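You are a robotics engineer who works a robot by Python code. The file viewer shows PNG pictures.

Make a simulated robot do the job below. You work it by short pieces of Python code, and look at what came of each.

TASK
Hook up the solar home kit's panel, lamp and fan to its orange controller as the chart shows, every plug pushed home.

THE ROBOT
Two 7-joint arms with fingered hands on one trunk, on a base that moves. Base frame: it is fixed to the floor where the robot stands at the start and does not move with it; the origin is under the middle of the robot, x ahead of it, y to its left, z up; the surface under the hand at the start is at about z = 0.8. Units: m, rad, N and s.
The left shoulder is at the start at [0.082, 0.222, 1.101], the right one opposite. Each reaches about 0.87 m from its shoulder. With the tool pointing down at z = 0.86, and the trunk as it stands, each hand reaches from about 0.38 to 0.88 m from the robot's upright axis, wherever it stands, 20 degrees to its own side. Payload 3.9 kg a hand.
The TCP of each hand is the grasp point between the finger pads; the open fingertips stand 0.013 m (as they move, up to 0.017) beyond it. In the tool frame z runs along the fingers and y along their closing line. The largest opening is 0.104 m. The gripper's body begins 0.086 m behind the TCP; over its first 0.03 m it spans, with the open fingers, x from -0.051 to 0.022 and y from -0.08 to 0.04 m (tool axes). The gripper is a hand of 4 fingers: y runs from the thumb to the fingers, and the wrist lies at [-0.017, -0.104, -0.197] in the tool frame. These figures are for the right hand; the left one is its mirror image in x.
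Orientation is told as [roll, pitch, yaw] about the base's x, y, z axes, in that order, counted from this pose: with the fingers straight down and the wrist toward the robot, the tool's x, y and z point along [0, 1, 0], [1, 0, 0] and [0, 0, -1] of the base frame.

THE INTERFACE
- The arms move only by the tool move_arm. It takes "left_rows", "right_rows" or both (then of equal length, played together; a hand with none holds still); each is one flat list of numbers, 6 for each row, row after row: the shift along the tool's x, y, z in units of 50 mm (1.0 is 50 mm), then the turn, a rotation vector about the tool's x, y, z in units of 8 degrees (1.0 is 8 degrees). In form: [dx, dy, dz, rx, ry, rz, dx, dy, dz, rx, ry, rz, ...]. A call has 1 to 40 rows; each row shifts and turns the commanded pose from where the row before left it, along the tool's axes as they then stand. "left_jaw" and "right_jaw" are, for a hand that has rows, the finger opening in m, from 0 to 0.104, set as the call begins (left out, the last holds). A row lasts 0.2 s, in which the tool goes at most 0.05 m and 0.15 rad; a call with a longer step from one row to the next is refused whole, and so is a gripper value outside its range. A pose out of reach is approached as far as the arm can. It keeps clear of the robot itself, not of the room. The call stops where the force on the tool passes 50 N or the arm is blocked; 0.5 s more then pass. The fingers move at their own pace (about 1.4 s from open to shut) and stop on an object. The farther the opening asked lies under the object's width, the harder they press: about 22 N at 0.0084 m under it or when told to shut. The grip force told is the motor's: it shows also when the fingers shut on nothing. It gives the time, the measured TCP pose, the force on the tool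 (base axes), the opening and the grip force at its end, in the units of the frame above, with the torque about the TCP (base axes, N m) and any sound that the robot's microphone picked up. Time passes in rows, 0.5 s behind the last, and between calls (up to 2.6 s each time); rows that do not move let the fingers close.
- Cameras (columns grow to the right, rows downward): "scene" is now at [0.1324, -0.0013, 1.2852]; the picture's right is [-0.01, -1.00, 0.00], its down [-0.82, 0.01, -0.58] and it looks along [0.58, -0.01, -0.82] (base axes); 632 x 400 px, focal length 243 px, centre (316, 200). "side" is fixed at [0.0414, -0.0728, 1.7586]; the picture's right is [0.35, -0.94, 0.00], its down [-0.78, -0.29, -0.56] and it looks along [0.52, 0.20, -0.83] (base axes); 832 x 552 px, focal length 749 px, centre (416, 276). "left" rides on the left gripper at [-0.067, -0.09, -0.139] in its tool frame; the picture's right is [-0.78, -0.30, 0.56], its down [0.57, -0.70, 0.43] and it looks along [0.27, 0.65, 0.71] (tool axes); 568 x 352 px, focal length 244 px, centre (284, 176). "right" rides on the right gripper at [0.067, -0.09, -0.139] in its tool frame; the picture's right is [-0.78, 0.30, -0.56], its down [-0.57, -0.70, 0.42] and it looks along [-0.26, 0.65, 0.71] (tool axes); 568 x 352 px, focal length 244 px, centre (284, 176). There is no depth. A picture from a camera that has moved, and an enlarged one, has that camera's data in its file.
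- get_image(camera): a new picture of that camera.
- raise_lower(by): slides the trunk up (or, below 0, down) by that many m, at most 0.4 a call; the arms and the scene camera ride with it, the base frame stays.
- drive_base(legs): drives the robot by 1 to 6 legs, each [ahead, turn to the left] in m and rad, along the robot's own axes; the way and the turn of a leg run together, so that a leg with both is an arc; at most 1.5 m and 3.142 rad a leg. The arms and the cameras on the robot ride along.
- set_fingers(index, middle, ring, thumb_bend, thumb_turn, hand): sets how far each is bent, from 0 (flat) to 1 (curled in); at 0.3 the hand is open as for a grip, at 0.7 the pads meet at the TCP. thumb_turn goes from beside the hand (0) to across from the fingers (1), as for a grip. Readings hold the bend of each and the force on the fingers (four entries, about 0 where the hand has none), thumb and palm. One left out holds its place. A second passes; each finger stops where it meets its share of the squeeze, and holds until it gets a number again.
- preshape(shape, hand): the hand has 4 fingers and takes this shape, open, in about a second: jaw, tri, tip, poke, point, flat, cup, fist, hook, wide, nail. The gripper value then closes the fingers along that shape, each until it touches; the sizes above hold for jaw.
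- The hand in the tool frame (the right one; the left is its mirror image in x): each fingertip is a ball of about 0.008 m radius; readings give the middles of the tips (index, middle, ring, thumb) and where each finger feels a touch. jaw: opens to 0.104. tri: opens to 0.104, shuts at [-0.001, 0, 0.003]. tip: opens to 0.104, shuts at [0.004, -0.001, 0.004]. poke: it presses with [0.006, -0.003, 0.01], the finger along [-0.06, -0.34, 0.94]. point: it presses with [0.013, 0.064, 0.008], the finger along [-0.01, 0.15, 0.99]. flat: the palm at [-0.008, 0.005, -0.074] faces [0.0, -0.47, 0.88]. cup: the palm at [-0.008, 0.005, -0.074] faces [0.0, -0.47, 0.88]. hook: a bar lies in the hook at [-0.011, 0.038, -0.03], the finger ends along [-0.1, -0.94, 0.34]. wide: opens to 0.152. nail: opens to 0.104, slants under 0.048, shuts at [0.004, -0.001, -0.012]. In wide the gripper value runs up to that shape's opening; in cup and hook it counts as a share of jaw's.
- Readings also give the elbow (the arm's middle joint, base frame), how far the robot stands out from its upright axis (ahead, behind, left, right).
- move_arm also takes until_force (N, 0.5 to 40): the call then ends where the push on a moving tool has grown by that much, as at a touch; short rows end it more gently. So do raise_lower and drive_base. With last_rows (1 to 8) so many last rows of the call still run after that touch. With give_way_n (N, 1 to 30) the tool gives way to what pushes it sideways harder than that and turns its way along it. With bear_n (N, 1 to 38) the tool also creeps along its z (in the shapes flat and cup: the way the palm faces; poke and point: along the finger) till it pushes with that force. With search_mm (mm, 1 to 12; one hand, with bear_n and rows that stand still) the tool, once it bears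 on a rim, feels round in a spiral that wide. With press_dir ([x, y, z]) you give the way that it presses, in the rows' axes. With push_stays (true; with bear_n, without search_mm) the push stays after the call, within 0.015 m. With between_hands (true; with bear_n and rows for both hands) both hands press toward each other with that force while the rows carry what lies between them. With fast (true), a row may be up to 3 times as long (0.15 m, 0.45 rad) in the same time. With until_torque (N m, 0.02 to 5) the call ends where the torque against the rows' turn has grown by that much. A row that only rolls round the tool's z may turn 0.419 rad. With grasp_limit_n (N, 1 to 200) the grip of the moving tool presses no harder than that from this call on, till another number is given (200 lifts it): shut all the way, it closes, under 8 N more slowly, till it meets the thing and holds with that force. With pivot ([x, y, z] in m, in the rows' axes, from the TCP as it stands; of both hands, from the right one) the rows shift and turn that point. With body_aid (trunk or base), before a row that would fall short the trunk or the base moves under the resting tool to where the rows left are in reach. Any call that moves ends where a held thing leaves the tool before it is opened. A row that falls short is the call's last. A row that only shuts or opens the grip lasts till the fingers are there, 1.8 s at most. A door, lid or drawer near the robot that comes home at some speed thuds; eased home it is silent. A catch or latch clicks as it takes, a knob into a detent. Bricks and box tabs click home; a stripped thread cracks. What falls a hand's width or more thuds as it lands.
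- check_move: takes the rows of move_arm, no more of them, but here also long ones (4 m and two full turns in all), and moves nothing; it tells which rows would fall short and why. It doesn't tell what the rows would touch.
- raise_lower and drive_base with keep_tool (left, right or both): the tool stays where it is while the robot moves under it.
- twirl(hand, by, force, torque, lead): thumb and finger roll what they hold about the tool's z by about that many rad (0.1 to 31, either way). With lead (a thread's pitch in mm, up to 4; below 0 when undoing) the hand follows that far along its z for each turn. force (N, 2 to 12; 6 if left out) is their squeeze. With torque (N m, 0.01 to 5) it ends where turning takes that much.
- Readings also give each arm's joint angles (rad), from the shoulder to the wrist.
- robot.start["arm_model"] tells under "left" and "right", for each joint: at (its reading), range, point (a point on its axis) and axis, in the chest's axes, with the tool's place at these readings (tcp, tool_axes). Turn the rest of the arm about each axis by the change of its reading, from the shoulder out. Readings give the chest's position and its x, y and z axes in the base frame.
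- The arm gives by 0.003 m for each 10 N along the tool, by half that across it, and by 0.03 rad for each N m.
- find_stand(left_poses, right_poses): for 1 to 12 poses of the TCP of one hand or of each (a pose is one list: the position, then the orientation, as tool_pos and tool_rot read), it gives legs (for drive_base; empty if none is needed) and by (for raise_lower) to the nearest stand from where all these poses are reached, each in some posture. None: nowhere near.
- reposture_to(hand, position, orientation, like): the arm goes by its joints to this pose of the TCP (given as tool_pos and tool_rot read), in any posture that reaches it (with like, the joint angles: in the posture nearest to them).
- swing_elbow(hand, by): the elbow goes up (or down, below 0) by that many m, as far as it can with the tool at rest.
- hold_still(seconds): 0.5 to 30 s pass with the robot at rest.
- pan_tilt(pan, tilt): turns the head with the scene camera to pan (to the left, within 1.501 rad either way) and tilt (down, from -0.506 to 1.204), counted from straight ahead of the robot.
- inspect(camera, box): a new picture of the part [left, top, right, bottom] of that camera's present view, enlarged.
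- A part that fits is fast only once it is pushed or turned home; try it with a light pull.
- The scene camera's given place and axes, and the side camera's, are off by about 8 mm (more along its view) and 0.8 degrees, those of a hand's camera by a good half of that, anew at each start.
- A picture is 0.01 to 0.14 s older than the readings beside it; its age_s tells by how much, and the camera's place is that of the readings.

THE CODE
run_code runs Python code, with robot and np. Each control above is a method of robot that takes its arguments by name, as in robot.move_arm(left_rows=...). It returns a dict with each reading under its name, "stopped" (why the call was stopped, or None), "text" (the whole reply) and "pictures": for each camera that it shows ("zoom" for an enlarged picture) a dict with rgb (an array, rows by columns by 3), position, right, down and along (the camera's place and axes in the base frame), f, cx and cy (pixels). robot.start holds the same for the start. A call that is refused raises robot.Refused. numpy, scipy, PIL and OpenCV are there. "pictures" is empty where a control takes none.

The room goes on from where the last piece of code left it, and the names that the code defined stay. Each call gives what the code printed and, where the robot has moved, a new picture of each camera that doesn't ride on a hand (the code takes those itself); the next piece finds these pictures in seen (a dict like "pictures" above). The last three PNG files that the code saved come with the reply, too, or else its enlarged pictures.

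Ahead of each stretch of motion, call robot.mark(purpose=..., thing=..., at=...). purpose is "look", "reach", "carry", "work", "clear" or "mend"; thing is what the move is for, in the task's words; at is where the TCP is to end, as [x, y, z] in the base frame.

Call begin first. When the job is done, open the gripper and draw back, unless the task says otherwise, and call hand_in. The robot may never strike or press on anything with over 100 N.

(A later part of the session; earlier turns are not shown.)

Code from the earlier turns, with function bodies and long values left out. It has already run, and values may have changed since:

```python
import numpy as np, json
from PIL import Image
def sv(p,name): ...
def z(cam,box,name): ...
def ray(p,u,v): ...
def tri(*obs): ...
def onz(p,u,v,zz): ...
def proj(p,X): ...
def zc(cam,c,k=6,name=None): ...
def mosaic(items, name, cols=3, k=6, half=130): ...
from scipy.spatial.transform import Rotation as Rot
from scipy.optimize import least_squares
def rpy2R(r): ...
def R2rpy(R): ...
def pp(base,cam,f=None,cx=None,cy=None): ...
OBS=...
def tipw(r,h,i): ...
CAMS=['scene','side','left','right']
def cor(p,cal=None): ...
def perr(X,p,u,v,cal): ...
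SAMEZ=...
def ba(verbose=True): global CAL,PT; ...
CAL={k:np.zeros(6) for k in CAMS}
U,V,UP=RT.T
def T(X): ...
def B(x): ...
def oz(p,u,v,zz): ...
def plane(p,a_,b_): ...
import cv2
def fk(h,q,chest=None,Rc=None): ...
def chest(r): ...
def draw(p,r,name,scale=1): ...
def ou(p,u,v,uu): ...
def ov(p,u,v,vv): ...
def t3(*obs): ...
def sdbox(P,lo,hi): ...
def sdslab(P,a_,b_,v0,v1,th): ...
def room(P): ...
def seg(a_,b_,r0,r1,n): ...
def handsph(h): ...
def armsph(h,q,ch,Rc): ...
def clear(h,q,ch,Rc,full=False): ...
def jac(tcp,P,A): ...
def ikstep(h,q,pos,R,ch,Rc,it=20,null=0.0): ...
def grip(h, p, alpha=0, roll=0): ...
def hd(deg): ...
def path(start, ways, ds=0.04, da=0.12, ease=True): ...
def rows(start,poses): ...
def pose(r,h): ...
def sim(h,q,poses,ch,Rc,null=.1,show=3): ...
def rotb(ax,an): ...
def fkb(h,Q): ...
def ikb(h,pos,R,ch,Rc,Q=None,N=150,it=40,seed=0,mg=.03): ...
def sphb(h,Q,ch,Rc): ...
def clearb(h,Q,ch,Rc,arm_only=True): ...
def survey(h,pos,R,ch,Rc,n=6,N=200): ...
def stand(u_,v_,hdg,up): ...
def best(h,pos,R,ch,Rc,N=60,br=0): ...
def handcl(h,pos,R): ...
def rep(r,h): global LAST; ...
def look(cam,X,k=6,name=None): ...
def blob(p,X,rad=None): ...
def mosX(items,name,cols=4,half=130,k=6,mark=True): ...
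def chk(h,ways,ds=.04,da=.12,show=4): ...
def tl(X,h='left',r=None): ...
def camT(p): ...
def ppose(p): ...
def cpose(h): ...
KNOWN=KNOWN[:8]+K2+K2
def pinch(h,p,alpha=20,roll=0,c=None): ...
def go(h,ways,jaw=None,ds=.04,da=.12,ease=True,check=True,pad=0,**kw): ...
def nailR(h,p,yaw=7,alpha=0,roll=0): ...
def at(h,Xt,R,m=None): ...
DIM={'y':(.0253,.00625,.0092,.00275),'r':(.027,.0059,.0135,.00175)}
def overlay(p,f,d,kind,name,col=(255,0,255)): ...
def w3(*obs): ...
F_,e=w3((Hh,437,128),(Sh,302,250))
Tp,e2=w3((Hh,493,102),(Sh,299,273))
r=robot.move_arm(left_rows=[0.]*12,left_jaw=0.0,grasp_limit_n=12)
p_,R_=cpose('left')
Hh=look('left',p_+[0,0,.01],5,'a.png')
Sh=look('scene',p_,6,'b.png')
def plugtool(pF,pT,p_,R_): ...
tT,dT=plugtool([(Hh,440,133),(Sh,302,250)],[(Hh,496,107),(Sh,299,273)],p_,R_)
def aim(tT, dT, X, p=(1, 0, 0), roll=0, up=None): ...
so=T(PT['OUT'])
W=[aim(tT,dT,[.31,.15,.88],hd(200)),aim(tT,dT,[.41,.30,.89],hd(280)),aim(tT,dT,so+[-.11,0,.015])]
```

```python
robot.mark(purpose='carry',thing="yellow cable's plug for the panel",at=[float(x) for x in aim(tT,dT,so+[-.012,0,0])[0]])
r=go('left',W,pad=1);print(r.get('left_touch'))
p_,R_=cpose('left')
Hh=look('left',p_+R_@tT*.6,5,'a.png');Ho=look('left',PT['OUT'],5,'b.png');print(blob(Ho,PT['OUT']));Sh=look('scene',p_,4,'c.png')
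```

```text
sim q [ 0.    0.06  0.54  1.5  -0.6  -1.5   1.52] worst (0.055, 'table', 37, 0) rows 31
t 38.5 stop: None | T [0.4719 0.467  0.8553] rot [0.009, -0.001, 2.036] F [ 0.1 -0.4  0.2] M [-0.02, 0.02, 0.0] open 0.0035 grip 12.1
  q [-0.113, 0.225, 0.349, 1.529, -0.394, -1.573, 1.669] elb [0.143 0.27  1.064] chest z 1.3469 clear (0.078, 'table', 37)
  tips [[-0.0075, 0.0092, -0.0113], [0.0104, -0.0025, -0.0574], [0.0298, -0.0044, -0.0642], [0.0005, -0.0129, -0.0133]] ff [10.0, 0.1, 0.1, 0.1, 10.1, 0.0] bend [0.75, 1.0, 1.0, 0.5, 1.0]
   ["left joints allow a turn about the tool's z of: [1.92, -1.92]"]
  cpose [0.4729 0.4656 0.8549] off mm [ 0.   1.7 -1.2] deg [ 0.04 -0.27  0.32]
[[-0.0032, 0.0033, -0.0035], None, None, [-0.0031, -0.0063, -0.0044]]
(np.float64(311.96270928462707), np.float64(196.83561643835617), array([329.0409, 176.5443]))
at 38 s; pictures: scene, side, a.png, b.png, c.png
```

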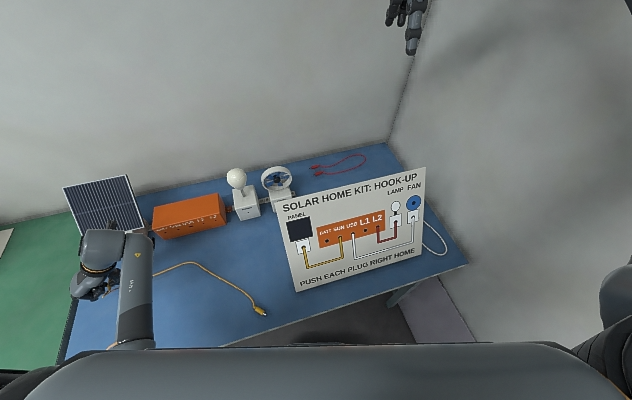

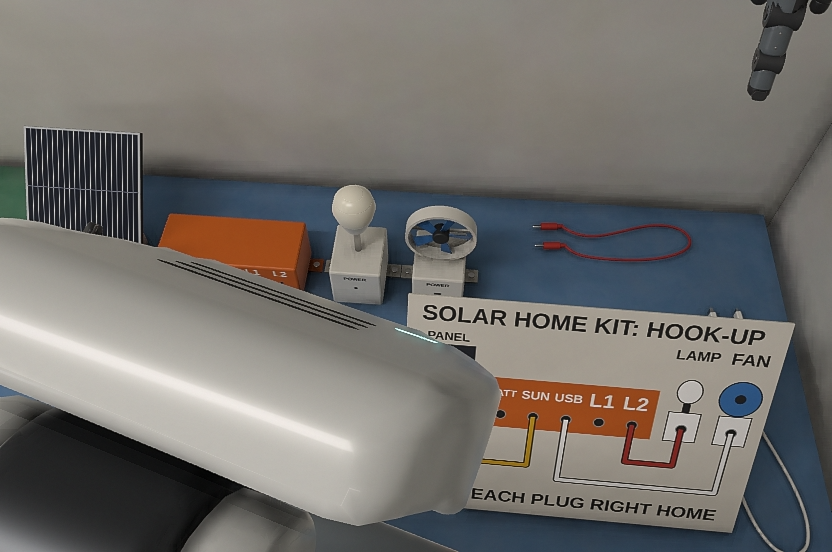

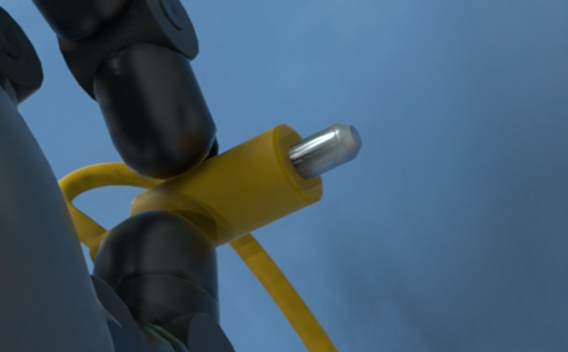

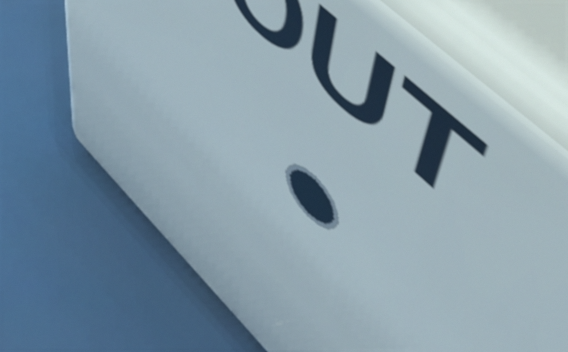

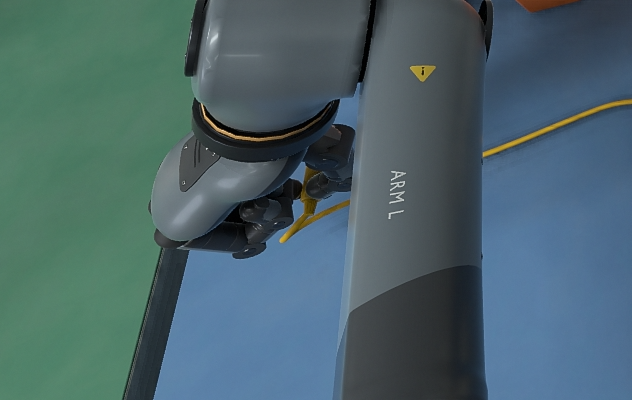

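```python
OBS['OUT'].append((Ho,312,196.8))
full=robot.get_image(camera='left')['pictures']['left'];full['cam']='left';sv(full,'c.png')
print(ou(Ho,312,196.8,.6148),ou(Ho,312,196.8,.612),oz(Ho,312,196.8,.845))
ba(False);print(CAL)
for n in('OUT','SUN','USB','L2','LAMP','FAN','sc_ctrl','y1tip'): print(n,T(PT[n]),[round(1e3*np.linalg.norm(perr(PT[n],p,u,v,CAL)[0]),1) for p,u,v in OBS[n]])
overlay(Hh,p_+R_@(tT-dT*.0092),R_@dT,'y','a.png')
```

```text
[0.6148 0.4639 0.8401] [0.612  0.4602 0.8473] [0.6129 0.4613 0.845 ]
{'scene': array([-0.0032, -0.001 , -0.0252,  0.0027,  0.0009,  0.0024]), 'side': array([-0.0025,  0.0005, -0.0049,  0.0118, -0.0022, -0.0025]), 'left': array([-0.0028,  0.004 , -0.0058, -0.0071, -0.0103, -0.0016]), 'right': array([ 0.0007, -0.0004,  0.0015, -0.0012, -0.0008, -0.0046])}
OUT [0.6129 0.4605 0.8477] [np.float64(0.3), np.float64(0.3), np.float64(0.2), np.float64(0.1)]
SUN [0.6136 0.2912 0.8466] [np.float64(0.0), np.float64(0.0), np.float64(0.2)]
USB [0.6138 0.251  0.8465] [np.float64(0.1), np.float64(0.1), np.float64(0.2)]
L2 [0.6141 0.1712 0.8466] [np.float64(0.1), np.float64(0.0), np.float64(0.2)]
LAMP [0.6146 0.0613 0.8461] [np.float64(0.0), np.float64(0.1), np.float64(0.1), np.float64(0.1)]
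FAN [ 0.6152 -0.0587  0.8449] [np.float64(0.1), np.float64(0.0)]
sc_ctrl [0.6801 0.1343 0.8063] [np.float64(0.4), np.float64(0.3), np.float64(0.1), np.float64(0.3)]
y1tip [0.2825 0.1192 0.8055] [np.float64(0.4), np.float64(0.3), np.float64(0.1)]
at 38 s; pictures: c.png, a.png
```

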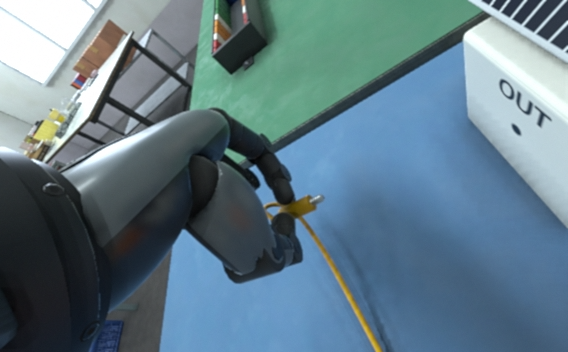

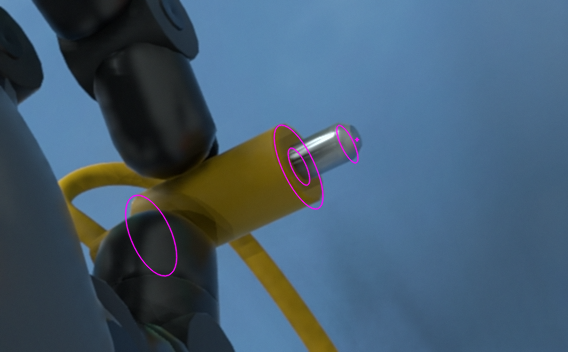

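```python
SAMEZ[0]=['SUN','USB','L1','L2','LAMP','FAN','OUT']
ZPRI={'y1tip':(.8062,.0006),'y2tip':(.8062,.0006),'r1tip':(.8059,.001),'r2tip':(.8059,.001)}
def ba(verbose=True):
    global CAL,PT
    names=list(OBS);x0=np.concatenate([CAL[k] for k in CAMS]+[PT[n] if n in PT else tri(*[(cor(p),u,v) for p,u,v in OBS[n]])[0] for n in names])
    def f(x,det=False):
        cal={k:x[6*i:6*i+6] for i,k in enumerate(CAMS)};P={n:x[24+3*i:27+3*i] for i,n in enumerate(names)};r=[];D={}
        for k in CAMS:
            s=1 if k in('scene','side') else .6
            r+=list(cal[k]/(s*np.array([.005,.005,.012,.009,.009,.009])))
        for n in names:
            for p,u,v in OBS[n]:
                e,dist=perr(P[n],p,u,v,cal);sg=np.hypot(.0003,1.2*dist/p['f']);r+=list(e/sg);D.setdefault(n,[]).append(round(1e3*np.linalg.norm(e),1))
        for X,p,u,v in KNOWN:
            e,dist=perr(X,p,u,v,cal);r+=list(e/.0015);D.setdefault('known',[]).append(round(1e3*np.linalg.norm(e),1))
        for g in SAMEZ:
            zz=np.array([P[n][2] for n in g]);r+=list((zz-zz.mean())/.0003)
        for n,(zz,sg) in ZPRI.items(): r.append((P[n][2]-zz)/sg)
        return (cal,P,D) if det else np.array(r)
    s=least_squares(f,x0,x_scale=.003,loss='soft_l1');CAL,PT,D=f(s.x,True)
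    sd=np.sqrt(np.diag(np.linalg.inv(s.jac.T@s.jac)))
    if verbose:
        for k in CAMS: print(k,CAL[k])
        for i,n in enumerate(names):
            if verbose is True or n in verbose: print(n,T(PT[n]),[float(x) for x in D[n]],'sd',np.round(sd[24+3*i:27+3*i]*1e3,1))
        print([float(x) for x in D['known']],s.cost)
ba(['OUT','SUN','USB','L2','LAMP','FAN','sc_ctrl','y1tip','r1tip','wAtip','wCtip'])
```

```text
scene [-0.0036 -0.001  -0.0251  0.0026  0.0013  0.0026]
side [-0.0028  0.0003 -0.005   0.0115 -0.002  -0.0023]
left [-0.0028  0.0034 -0.0065 -0.0082 -0.0108 -0.0011]
right [ 0.0007 -0.0004  0.0016 -0.0014 -0.0009 -0.0046]
SUN [0.614  0.2914 0.8462] [0.0, 0.0, 0.2] sd [0.8 0.8 1.1]
USB [0.6141 0.2512 0.8462] [0.0, 0.1, 0.1] sd [0.8 0.8 1.1]
L2 [0.6144 0.1714 0.8462] [0.1, 0.1, 0.2] sd [0.8 0.7 1.1]
sc_ctrl [0.68   0.1343 0.8063] [0.3, 0.3, 0.1, 0.3] sd [1.2 0.9 1.5]
LAMP [0.6145 0.0613 0.8462] [0.1, 0.2, 0.0, 0.1] sd [0.8 0.6 1.1]
FAN [ 0.6145 -0.0586  0.8462] [0.2, 0.2] sd [1.  0.7 1.1]
OUT [0.6141 0.4615 0.8462] [0.3, 0.2, 0.2, 0.1] sd [0.7 0.9 1.1]
r1tip [ 0.7844 -0.2024  0.806 ] [0.1, 0.3] sd [1.4 1.1 0.7]
wAtip [ 0.6448 -0.4655  0.8155] [0.0, 0.0] sd [3.1 1.7 4. ]
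wCtip [ 0.6505 -0.5062  0.8108] [0.0, 0.1] sd [3.3 1.9 4.1]
y1tip [0.2824 0.1193 0.8061] [0.5, 0.2, 0.2] sd [0.5 0.5 0.4]
[1.4, 2.8, 0.5, 2.2, 1.0, 1.0, 0.9, 0.2, 2.1, 0.7, 0.7, 0.6, 2.1, 0.7, 0.7, 0.6] 17.078334036222195
at 38 s; pictures: none, as the robot has not moved
```

```python
so=T(PT['OUT'])
def tipnow(h):
    p_,R_=cpose(h);return T(p_+R_@tT),T(R_@dT)
r=go('left',[aim(tT,dT,so+[-.05,0,.002]),aim(tT,dT,so+[-.012,0,0])],ds=.02,pad=1);print(r.get('left_touch'))
print('tip-socket mm',((tipnow('left')[0]-so)*1e3).round(1),tipnow('left')[1])
p_,R_=cpose('left')
Hh=look('left',p_+R_@tT,4,None);overlay(Hh,p_+R_@(tT-dT*.0092),R_@dT,'y','a.png');print(proj(cor(Hh),PT['OUT']));Sh=look('scene',PT['OUT'],6,'b.png');Dh=look('side',PT['OUT'],3,'c.png')
```

```text
sim q [ 0.22  0.32  0.35  1.07 -0.42 -1.48  1.72] worst (0.025, 'pbase', 36, 6) rows 7
t 40.3 stop: None | T [0.5668 0.4653 0.8401] rot [0.019, -0.008, 2.032] F [-0.1 -0.5 -0.6] M [0.04, 0.04, 0.03] open 0.0039 grip 12.1
  q [0.204, 0.346, 0.312, 1.082, -0.38, -1.496, 1.737] elb [0.244 0.269 1.09 ] chest z 1.3469 clear (0.028, 'pbase', 36)
  tips [[-0.0075, 0.0092, -0.0113], [0.0104, -0.0025, -0.0574], [0.0298, -0.0044, -0.0642], [0.0005, -0.0128, -0.012]] ff [11.5, 0.1, 0.0, 0.0, 11.7, 0.1] bend [0.75, 1.0, 1.0, 0.5, 1.0]
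   ["left joints allow a turn about the tool's z of: [2.967, -0.873]"]
  cpose [0.5694 0.4635 0.8404] off mm [-0.8  0.3 -1. ] deg [0.18 0.35 0.21]
[[-0.0026, 0.0041, -0.0048], None, None, [0.0001, -0.0077, -0.0042]]
tip-socket mm [-12.7   0.4  -1.2] [ 1.      0.0036 -0.0061]
[347.7789 144.7305]
at 40 s; pictures: scene, side, a.png, b.png, c.png
```

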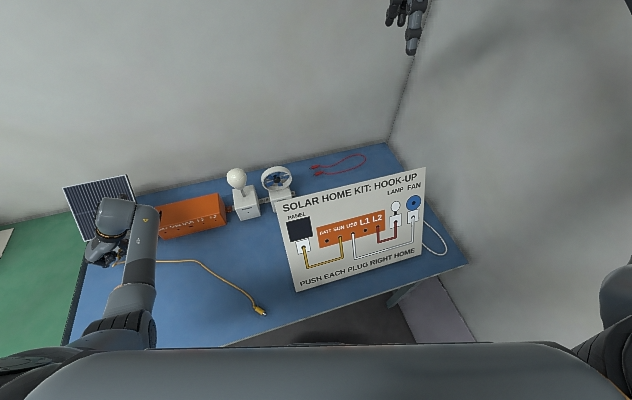

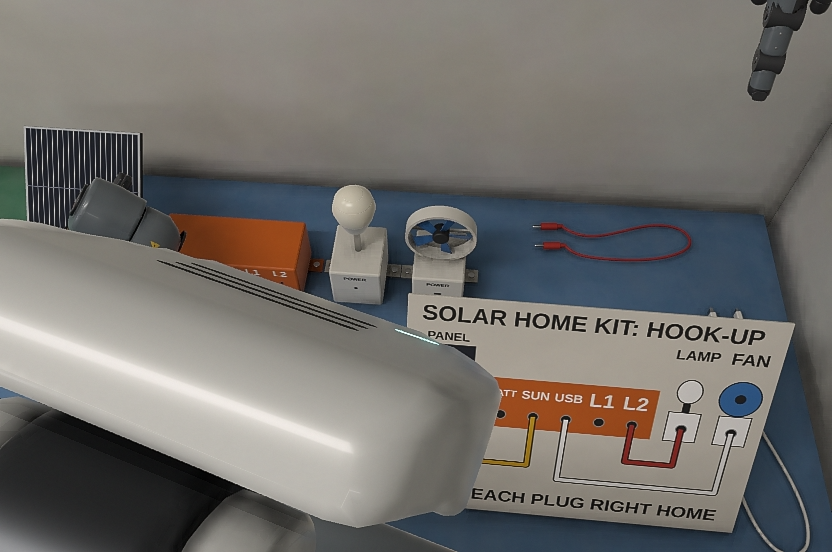

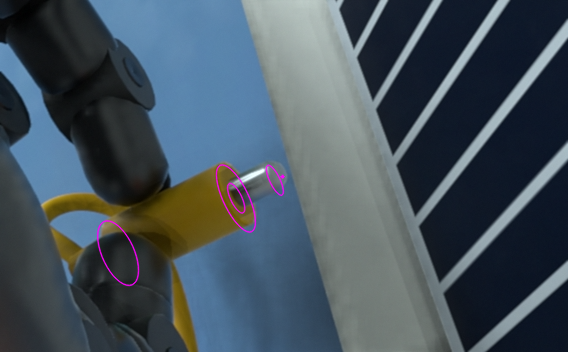

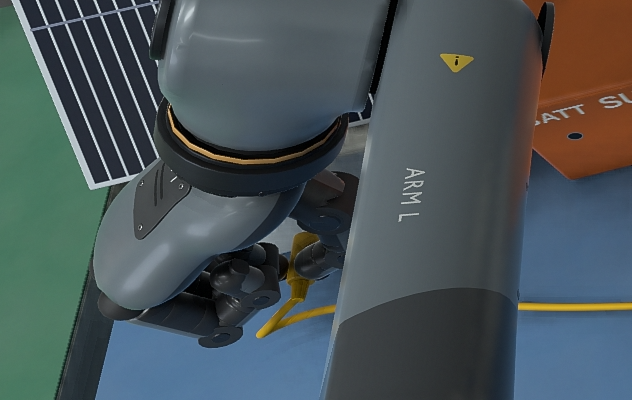

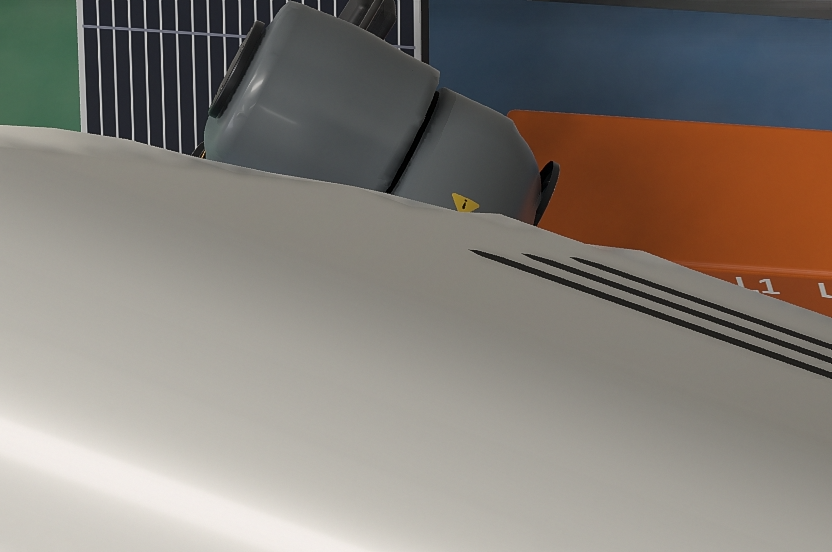

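```python
robot.mark(purpose='work',thing="yellow plug into the panel's OUT socket",at=[float(x) for x in aim(tT,dT,so+[.0092,0,0])[0]])
r=go('left',[aim(tT,dT,so+[-.006,0,0]),aim(tT,dT,so+[.010,0,0])],ds=.002,ease=False,check=False,until_force=3.0);print(r.get('left_touch'))
print('tip-socket mm',((tipnow('left')[0]-so)*1e3).round(1),tipnow('left')[1])
p_,R_=cpose('left')
Hh=look('left',p_+R_@tT*.5,5,None);overlay(Hh,p_+R_@(tT-dT*.0092),R_@dT,'y','a.png')
```

```text
t 42.9 stop: stopped in row 11 (left hand): the force on the tool changed by as much as was asked; the commanded pose now lies on the row's line, as far along as the tool got | T [0.5819 0.4622 0.8412] rot [0.011, 0.0, 2.025] F [-1.5 -0.4 -0.4] M [-0.01, 0.03, 0.0] open 0.0041 grip 11.8
  q [0.248, 0.361, 0.305, 1.023, -0.375, -1.473, 1.742] elb [0.256 0.269 1.091] chest z 1.3469 clear (0.016, 'pbase', 36)
  tips [[-0.0075, 0.0092, -0.0113], [0.0104, -0.0025, -0.0574], [0.0298, -0.0044, -0.0642], [0.0005, -0.0128, -0.012]] ff [11.6, 0.0, 0.0, 0.0, 11.3, 0.0] bend [0.75, 1.0, 1.0, 0.5, 1.0]
   ["left joints allow a turn about the tool's z of: [2.793, -0.698]", "stopped in row 11 (left hand): the force on the tool changed by as much as was asked; the commanded pose now lies on the row's line, as far along as the tool got"]
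  cpose [0.5848 0.4625 0.8427] off mm [-7.3 -0.7  1.3] deg [-0.03 -0.15 -0.31]
[[-0.003, 0.0044, -0.0058], None, None, [0.0, -0.0062, -0.005]]
tip-socket mm [ 2.7 -0.9  1.4] [ 1.     -0.0054  0.0026]
at 43 s; pictures: scene, side, a.png
```

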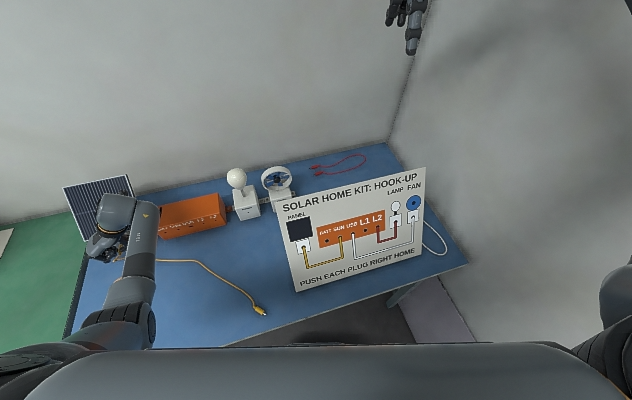

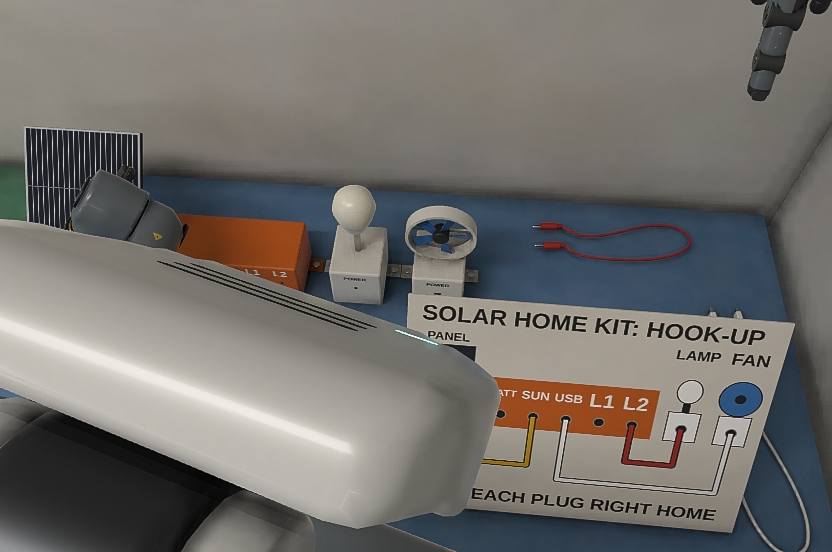

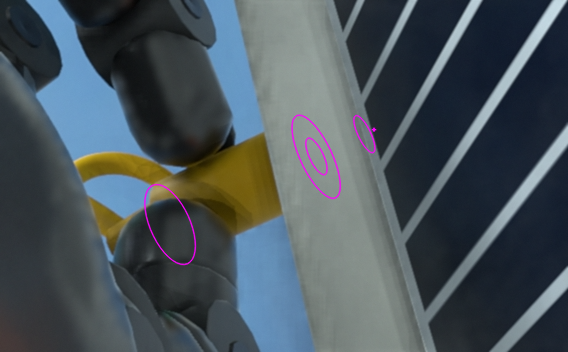

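```python
r=robot.move_arm(left_rows=[0.]*6*3,bear_n=10,search_mm=2.5,press_dir=[float(x) for x in dT]);rep(r,'left');print(r.get('left_touch'))
print('tip-socket mm',((tipnow('left')[0]-so)*1e3).round(1),tipnow('left')[1])
p_,R_=cpose('left')
Hh=look('left',p_+R_@tT*.5,5,None);overlay(Hh,p_+R_@(tT-dT*.0092),R_@dT,'y','a.png');Sh=look('scene',PT['OUT'],6,'b.png')
```

```text
t 45.1 stop: stopped in row 3 (left hand): the held thing left the tool; the commanded pose is now the measured one | T [0.5899 0.4624 0.8442] rot [0.007, -0.004, 2.022] F [ 0.3 -0.2  3. ] M [0.0, 0.0, -0.01] open 0.0002 grip 8.5
  q [0.276, 0.372, 0.3, 0.988, -0.374, -1.466, 1.745] elb [0.264 0.267 1.102] chest z 1.3469 clear (0.008, 'pbase', 37)
  tips [[-0.0071, 0.0036, -0.0115], [0.0115, -0.0036, -0.0464], [0.03, -0.0079, -0.0542], [0.0002, -0.0067, -0.0134]] ff [0.0, 0.0, 0.0, 0.0, 0.1, 0.0] bend [0.76, 0.93, 0.95, 0.56, 1.0]
   ["left joints allow a turn about the tool's z of: [2.793, -0.524]", 'the left tool went since the first touch: [0.0076, 0.0017, 0.0022]', 'stopped in row 3 (left hand): the held thing left the tool; the commanded pose is now the measured one']
None
tip-socket mm [10.6 -2.2  3.9] [ 1.     -0.0058  0.0061]
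at 45 s; pictures: scene, side, a.png, b.png
```

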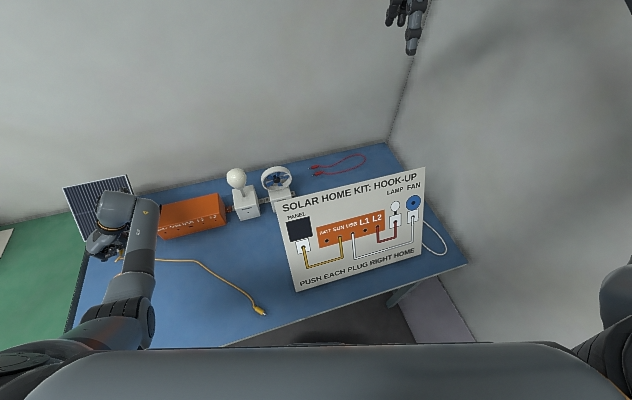

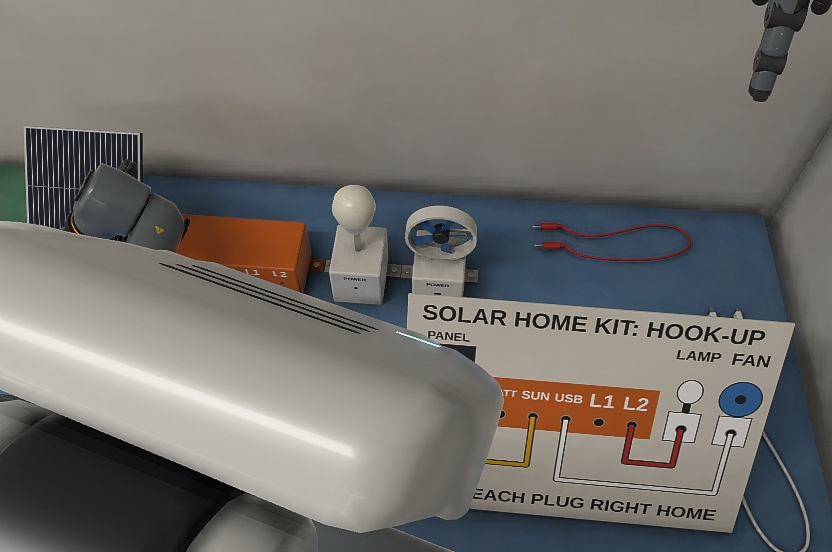

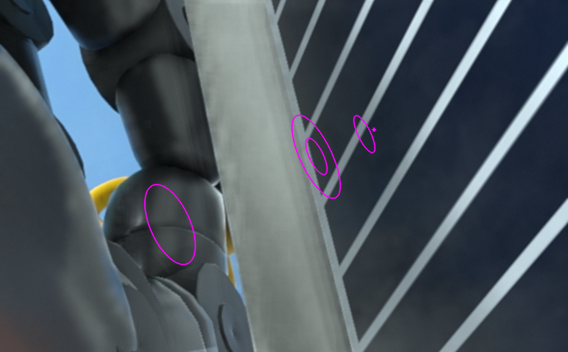

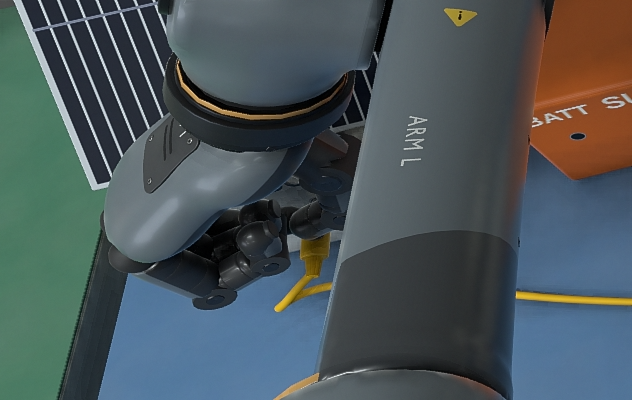

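```python
Sh=look('scene',PT['OUT']+B([-.02,0,-.01]),6,None)
im=Image.fromarray(np.asarray(Sh['rgb'])[120:320,200:440]).resize((960,800),Image.BICUBIC);im.save('b.png')
for nm,X in dict(sock=so,rear_in=so+[-.0253,0,0],end_in=so+[-.0355,0,0],rear_tab=[.58,.46,.806],end_tab=[.57,.46,.806]).items(): print(nm,(proj(cor(Sh),B(X))-[200,120])*4)
Hh=look('left',PT['OUT']+B([-.02,0,-.02]),3,'a.png')
for nm,X in dict(sock=so,rear_in=so+[-.0253,0,0],end_in=so+[-.0355,0,0],rear_tab=[.58,.46,.806]).items(): print(nm,proj(cor(Hh),B(X)))
```

```text
sock [435.6831 156.8451]
rear_in [406.7031 326.9476]
end_in [394.7141 397.3189]
rear_tab [604.0805 503.023 ]
end_tab [594.1536 570.7605]
sock [310.3865 120.8824]
rear_in [224.4748 160.9662]
end_in [192.4085 175.9274]
rear_tab [279.464  217.7496]
at 45 s; pictures: b.png, a.png
```

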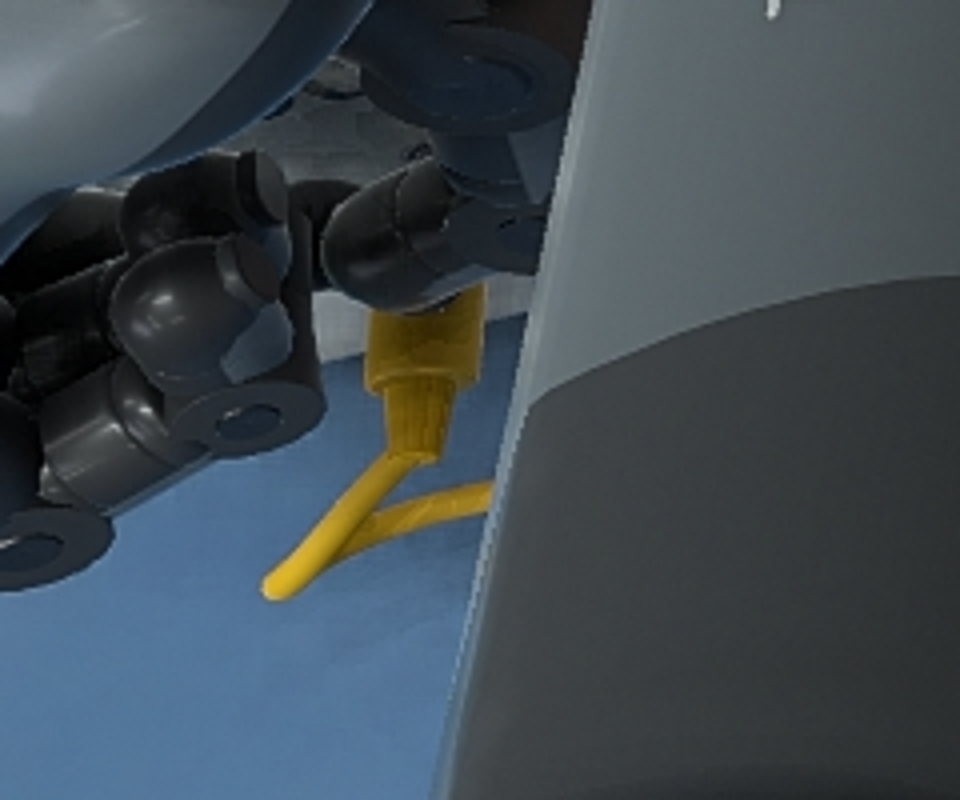

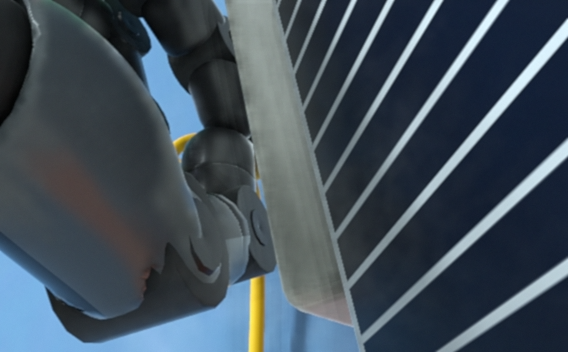

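```python
robot.mark(purpose='mend',thing="yellow plug in the panel's OUT socket",at=[float(x) for x in cpose('left')[0]+B([-.012,0,-.01])])
p_,R_=cpose('left')
r=go('left',[(p_+B([-.004,0,.003]),R_)],jaw=.028,ds=.002,ease=False,check=False,pad=3);print(r.get('left_touch'))
Sh=look('scene',PT['OUT']+B([-.02,0,-.01]),6,None)
def big(p,box,name,k=4):
    im=np.asarray(p['rgb'])[box[1]:box[3],box[0]:box[2]];Image.fromarray(im).resize((im.shape[1]*k,im.shape[0]*k),Image.BICUBIC).save(name)
    q=dict(p);q.update(f=p['f']*k,cx=(p['cx']-box[0])*k,cy=(p['cy']-box[1])*k,rgb=np.asarray(Image.open(name)));return q
Sb=big(Sh,(200,120,440,320),'b.png')
Hh=look('left',PT['OUT']+B([-.025,0,0]),5,'a.png')
for nm,X in dict(sock=so,rear_in=so+[-.0253,0,0],end_in=so+[-.0355,0,0]).items(): print(nm,proj(cor(Hh),B(X)),proj(cor(Sb),B(X)))
```

```text
t 46.5 stop: None | T [0.588  0.4637 0.8446] rot [0.011, -0.002, 2.024] F [-0.6  0.7  0.1] M [-0.02, -0.03, -0.02] open 0.0284 grip 0.1
  q [0.262, 0.367, 0.305, 1.014, -0.375, -1.478, 1.738] elb [0.259 0.265 1.095] chest z 1.3469 clear (0.012, 'pbase', 37)
  tips [[-0.009, 0.0207, -0.0122], [0.0113, -0.0029, -0.0467], [0.03, -0.0079, -0.0542], [-0.0012, -0.0233, -0.0129]] ff [0.1, 0.1, 0.0, 0.0, 0.0, 0.0] bend [0.71, 0.93, 0.95, 0.5, 1.0]
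   ["left joints allow a turn about the tool's z of: [2.793, -0.698]"]
  cpose [0.5891 0.4631 0.8457] off mm [ 0.3  1.9 -2.4] deg [-0.06  0.25  0.05]
None
sock [426.8403 109.2427] [438.3766 154.204 ]
rear_in [281.1897 176.6535] [409.3797 324.4345]
end_in [226.9166 201.7724] [397.3837 394.8586]
at 47 s; pictures: scene, side, b.png, a.png
```

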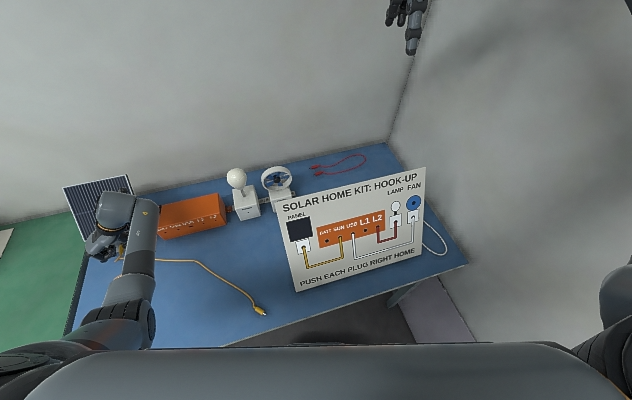

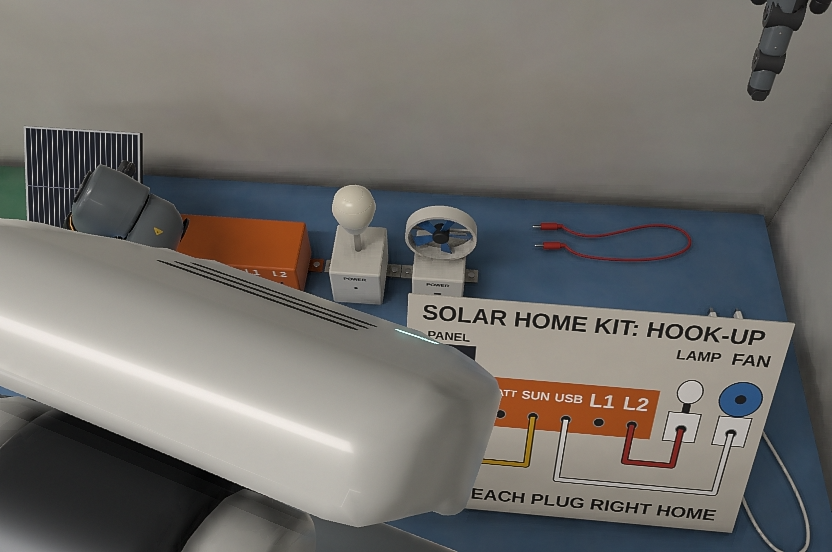

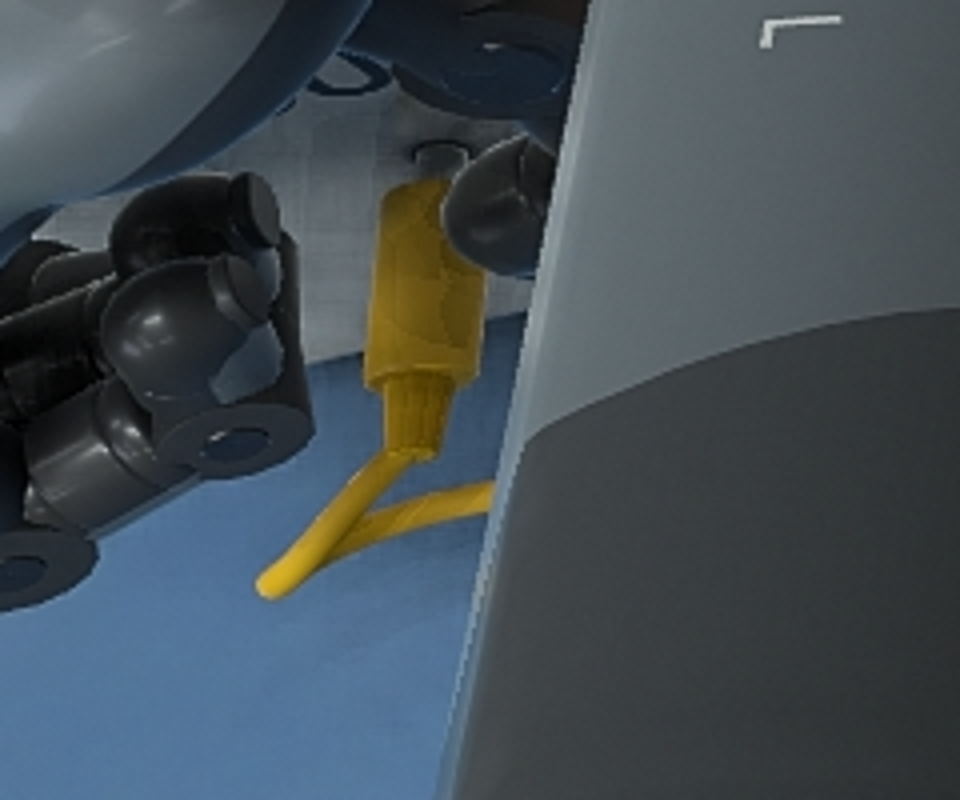

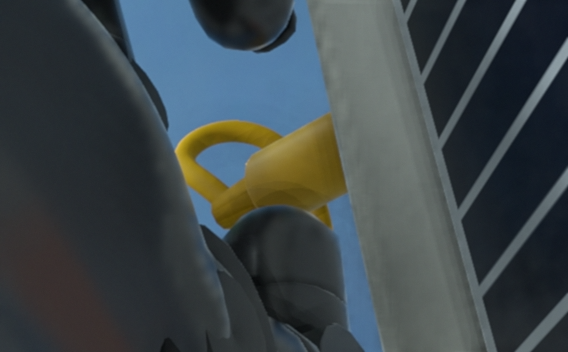

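```python
Xr,e=t3((Hh,260,195),(Sb,421,374));Xe,e2=t3((Hh,216,216),(Sb,411,453));print(Xr,e,Xe,e2,'rear-socket',Xr-so)
ax=(so-Xr)/np.linalg.norm(so-Xr);print(ax,np.linalg.norm(so-Xr)-.0253)
pc=Xr+ax*.007;print('pinch',pc)
mt=np.array([-.0040,-.0012,-.0128]);Rg=nailR('left',hd(0),yaw=16)
r=go('left',[(at('left',pc+[0,0,-.0003],Rg,mt),Rg)],ds=.004,da=.04,pad=1)
p_,R_=cpose('left');print('pinch now',T(p_+R_@mt)-pc)
Hh=look('left',B(pc),5,'a.png')
```

```text
[0.5829 0.4615 0.8432] [0.0003, 0.0003] [0.5729 0.4627 0.841 ] [0.0003, 0.0003] rear-socket [-0.0312 -0.     -0.003 ]
[0.9953 0.     0.0967] 0.0060264909552745945
pinch [0.5899 0.4615 0.8439]
sim q [ 0.32  0.35  0.35  0.9  -0.42 -1.46  1.84] worst (0.004, 'pbase', 36, 4) rows 6
t 48.0 stop: None | T [0.5813 0.4618 0.83  ] rot [0.002, -0.004, 2.126] F [0.4 0.6 0.7] M [0.03, 0.02, -0.02] open 0.0284 grip 0.1
  q [0.297, 0.36, 0.318, 0.929, -0.387, -1.478, 1.843] elb [0.267 0.263 1.098] chest z 1.3469 clear (0.008, 'pbase', 36)
  tips [[-0.009, 0.0207, -0.0122], [0.0113, -0.0029, -0.0467], [0.03, -0.0079, -0.0542], [-0.0012, -0.0233, -0.0129]] ff [0.0, 0.1, 0.0, 0.0, 0.0, 0.0] bend [0.71, 0.93, 0.95, 0.5, 1.0]
   ["left joints allow a turn about the tool's z of: [2.967, -0.524]"]
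  cpose [0.5829 0.4616 0.8317] off mm [-2.8 -0.   0.9] deg [ 0.18  0.13 -0.14]
pinch now [-0.0028 -0.0001  0.0006]
at 48 s; pictures: scene, side, a.png
```

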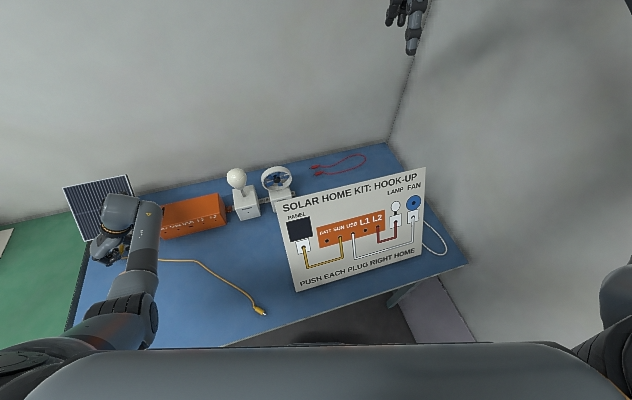

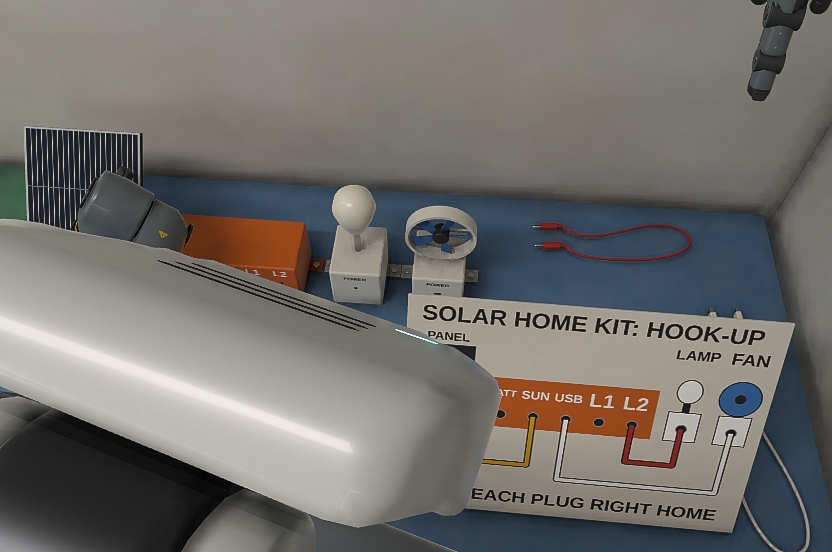

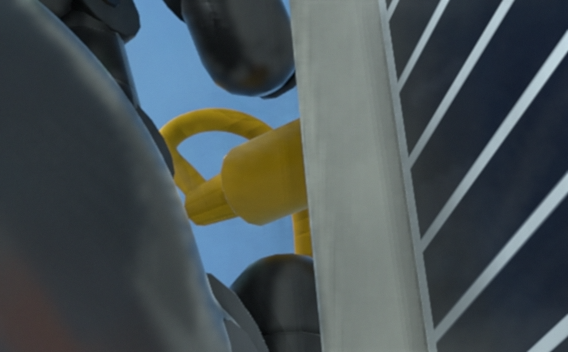

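```python
p_,R_=cpose('left')
r=robot.move_arm(left_rows=rows((p_,R_),[(p_+B([.0025,0,-.0007]),R_)])+[0.]*6*7,left_jaw=0.0,grasp_limit_n=16);rep(r,'left');print(r.get('left_touch'))
p_,R_=cpose('left');print('pinch now',T(p_+R_@mt)-pc)
Hh=look('left',B(pc),5,'a.png');Sb=big(look('scene',PT['OUT']+B([-.02,0,-.01]),6,None),(200,120,440,320),'b.png')
```

```text
t 50.1 stop: None | T [0.5845 0.4628 0.8293] rot [0.002, -0.003, 2.128] F [0.6 1.  1. ] M [0.01, 0.02, 0.04] open 0.0076 grip 15.8
  q [0.309, 0.365, 0.314, 0.908, -0.386, -1.473, 1.848] elb [0.276 0.264 1.102] chest z 1.3469 clear (0.005, 'pbase', 36)
  tips [[-0.0077, 0.0087, -0.0134], [0.0104, -0.0037, -0.0517], [0.0301, -0.0073, -0.0585], [0.0004, -0.0121, -0.0138]] ff [13.3, 0.0, 0.0, 0.0, 12.0, 0.1] bend [0.75, 0.97, 0.99, 0.5, 1.0]
   ["left joints allow a turn about the tool's z of: [2.967, -0.524]"]
[[-0.0071, 0.005, -0.0115], None, None, [-0.0018, -0.0064, -0.0136]]
pinch now [ 0.0013  0.0005 -0.0008]
at 50 s; pictures: scene, side, a.png, b.png
```

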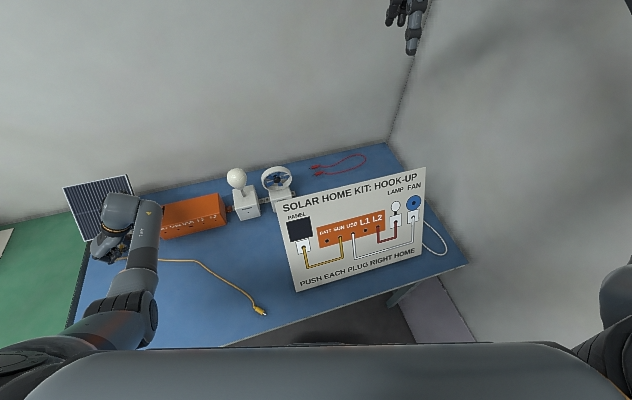

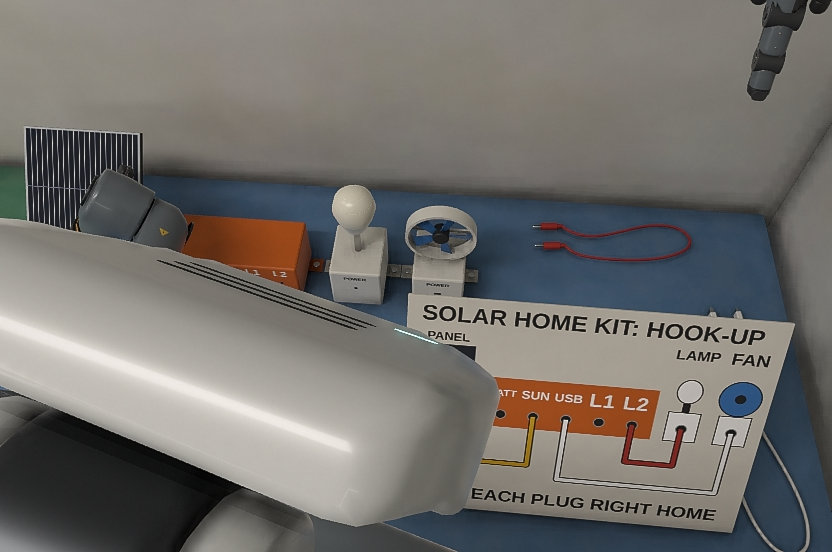

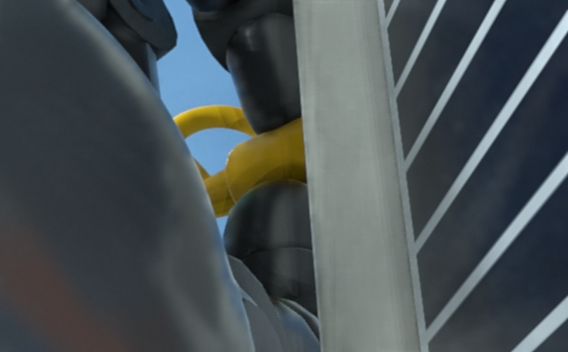

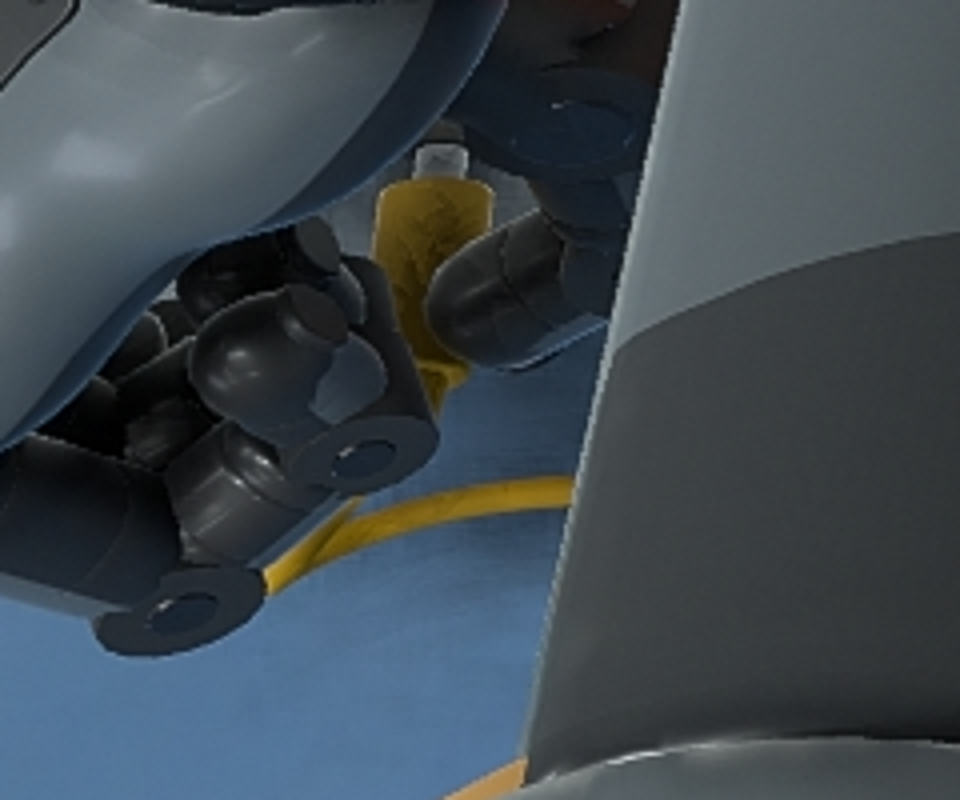

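```python
robot.mark(purpose='work',thing="yellow plug into the panel's OUT socket",at=[float(x) for x in p_+B([.006,0,.0028])])
P=[(p_+B([a_,0,b_]),R_) for a_,b_ in((0,.0014),(.0005,.0026),(.002,.0028),(.0035,.0028),(.005,.0028),(.0065,.0028),(.008,.0028),(.0095,.0028),(.011,.0028))]
p0=p_.copy();r=robot.move_arm(left_rows=rows((p_,R_),P),until_force=14);rep(r,'left');print(r.get('left_touch'))
p_,R_=cpose('left');print('moved',T(p_-p0))
Hh=look('left',B(pc),5,'a.png');Sb=big(look('scene',PT['OUT']+B([-.02,0,-.01]),6,None),(200,120,440,320),'b.png')
```

```text
t 52.4 stop: None | T [0.5899 0.4623 0.8305] rot [0.004, -0.002, 2.133] F [-13.6   3.2   0.4] M [0.0, -0.16, 0.05] open 0.006 grip 15.5
  q [0.344, 0.377, 0.309, 0.853, -0.382, -1.463, 1.859] elb [0.283 0.263 1.106] chest z 1.3448 clear (-0.001, 'pbase', 36)
  tips [[-0.0072, 0.0092, -0.0126], [0.0108, -0.0022, -0.0569], [0.0301, -0.0052, -0.064], [0.0018, -0.0112, -0.0139]] ff [12.8, 0.0, 0.0, 0.1, 12.0, 0.0] bend [0.75, 1.0, 1.0, 0.5, 1.0]
   ["left joints allow a turn about the tool's z of: [2.793, -0.349]"]
[[-0.006, 0.0051, -0.0117], None, None, [0.0004, -0.0049, -0.0126]]
moved [0.0036 0.0015 0.0015]
at 52 s; pictures: scene, side, a.png, b.png
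```

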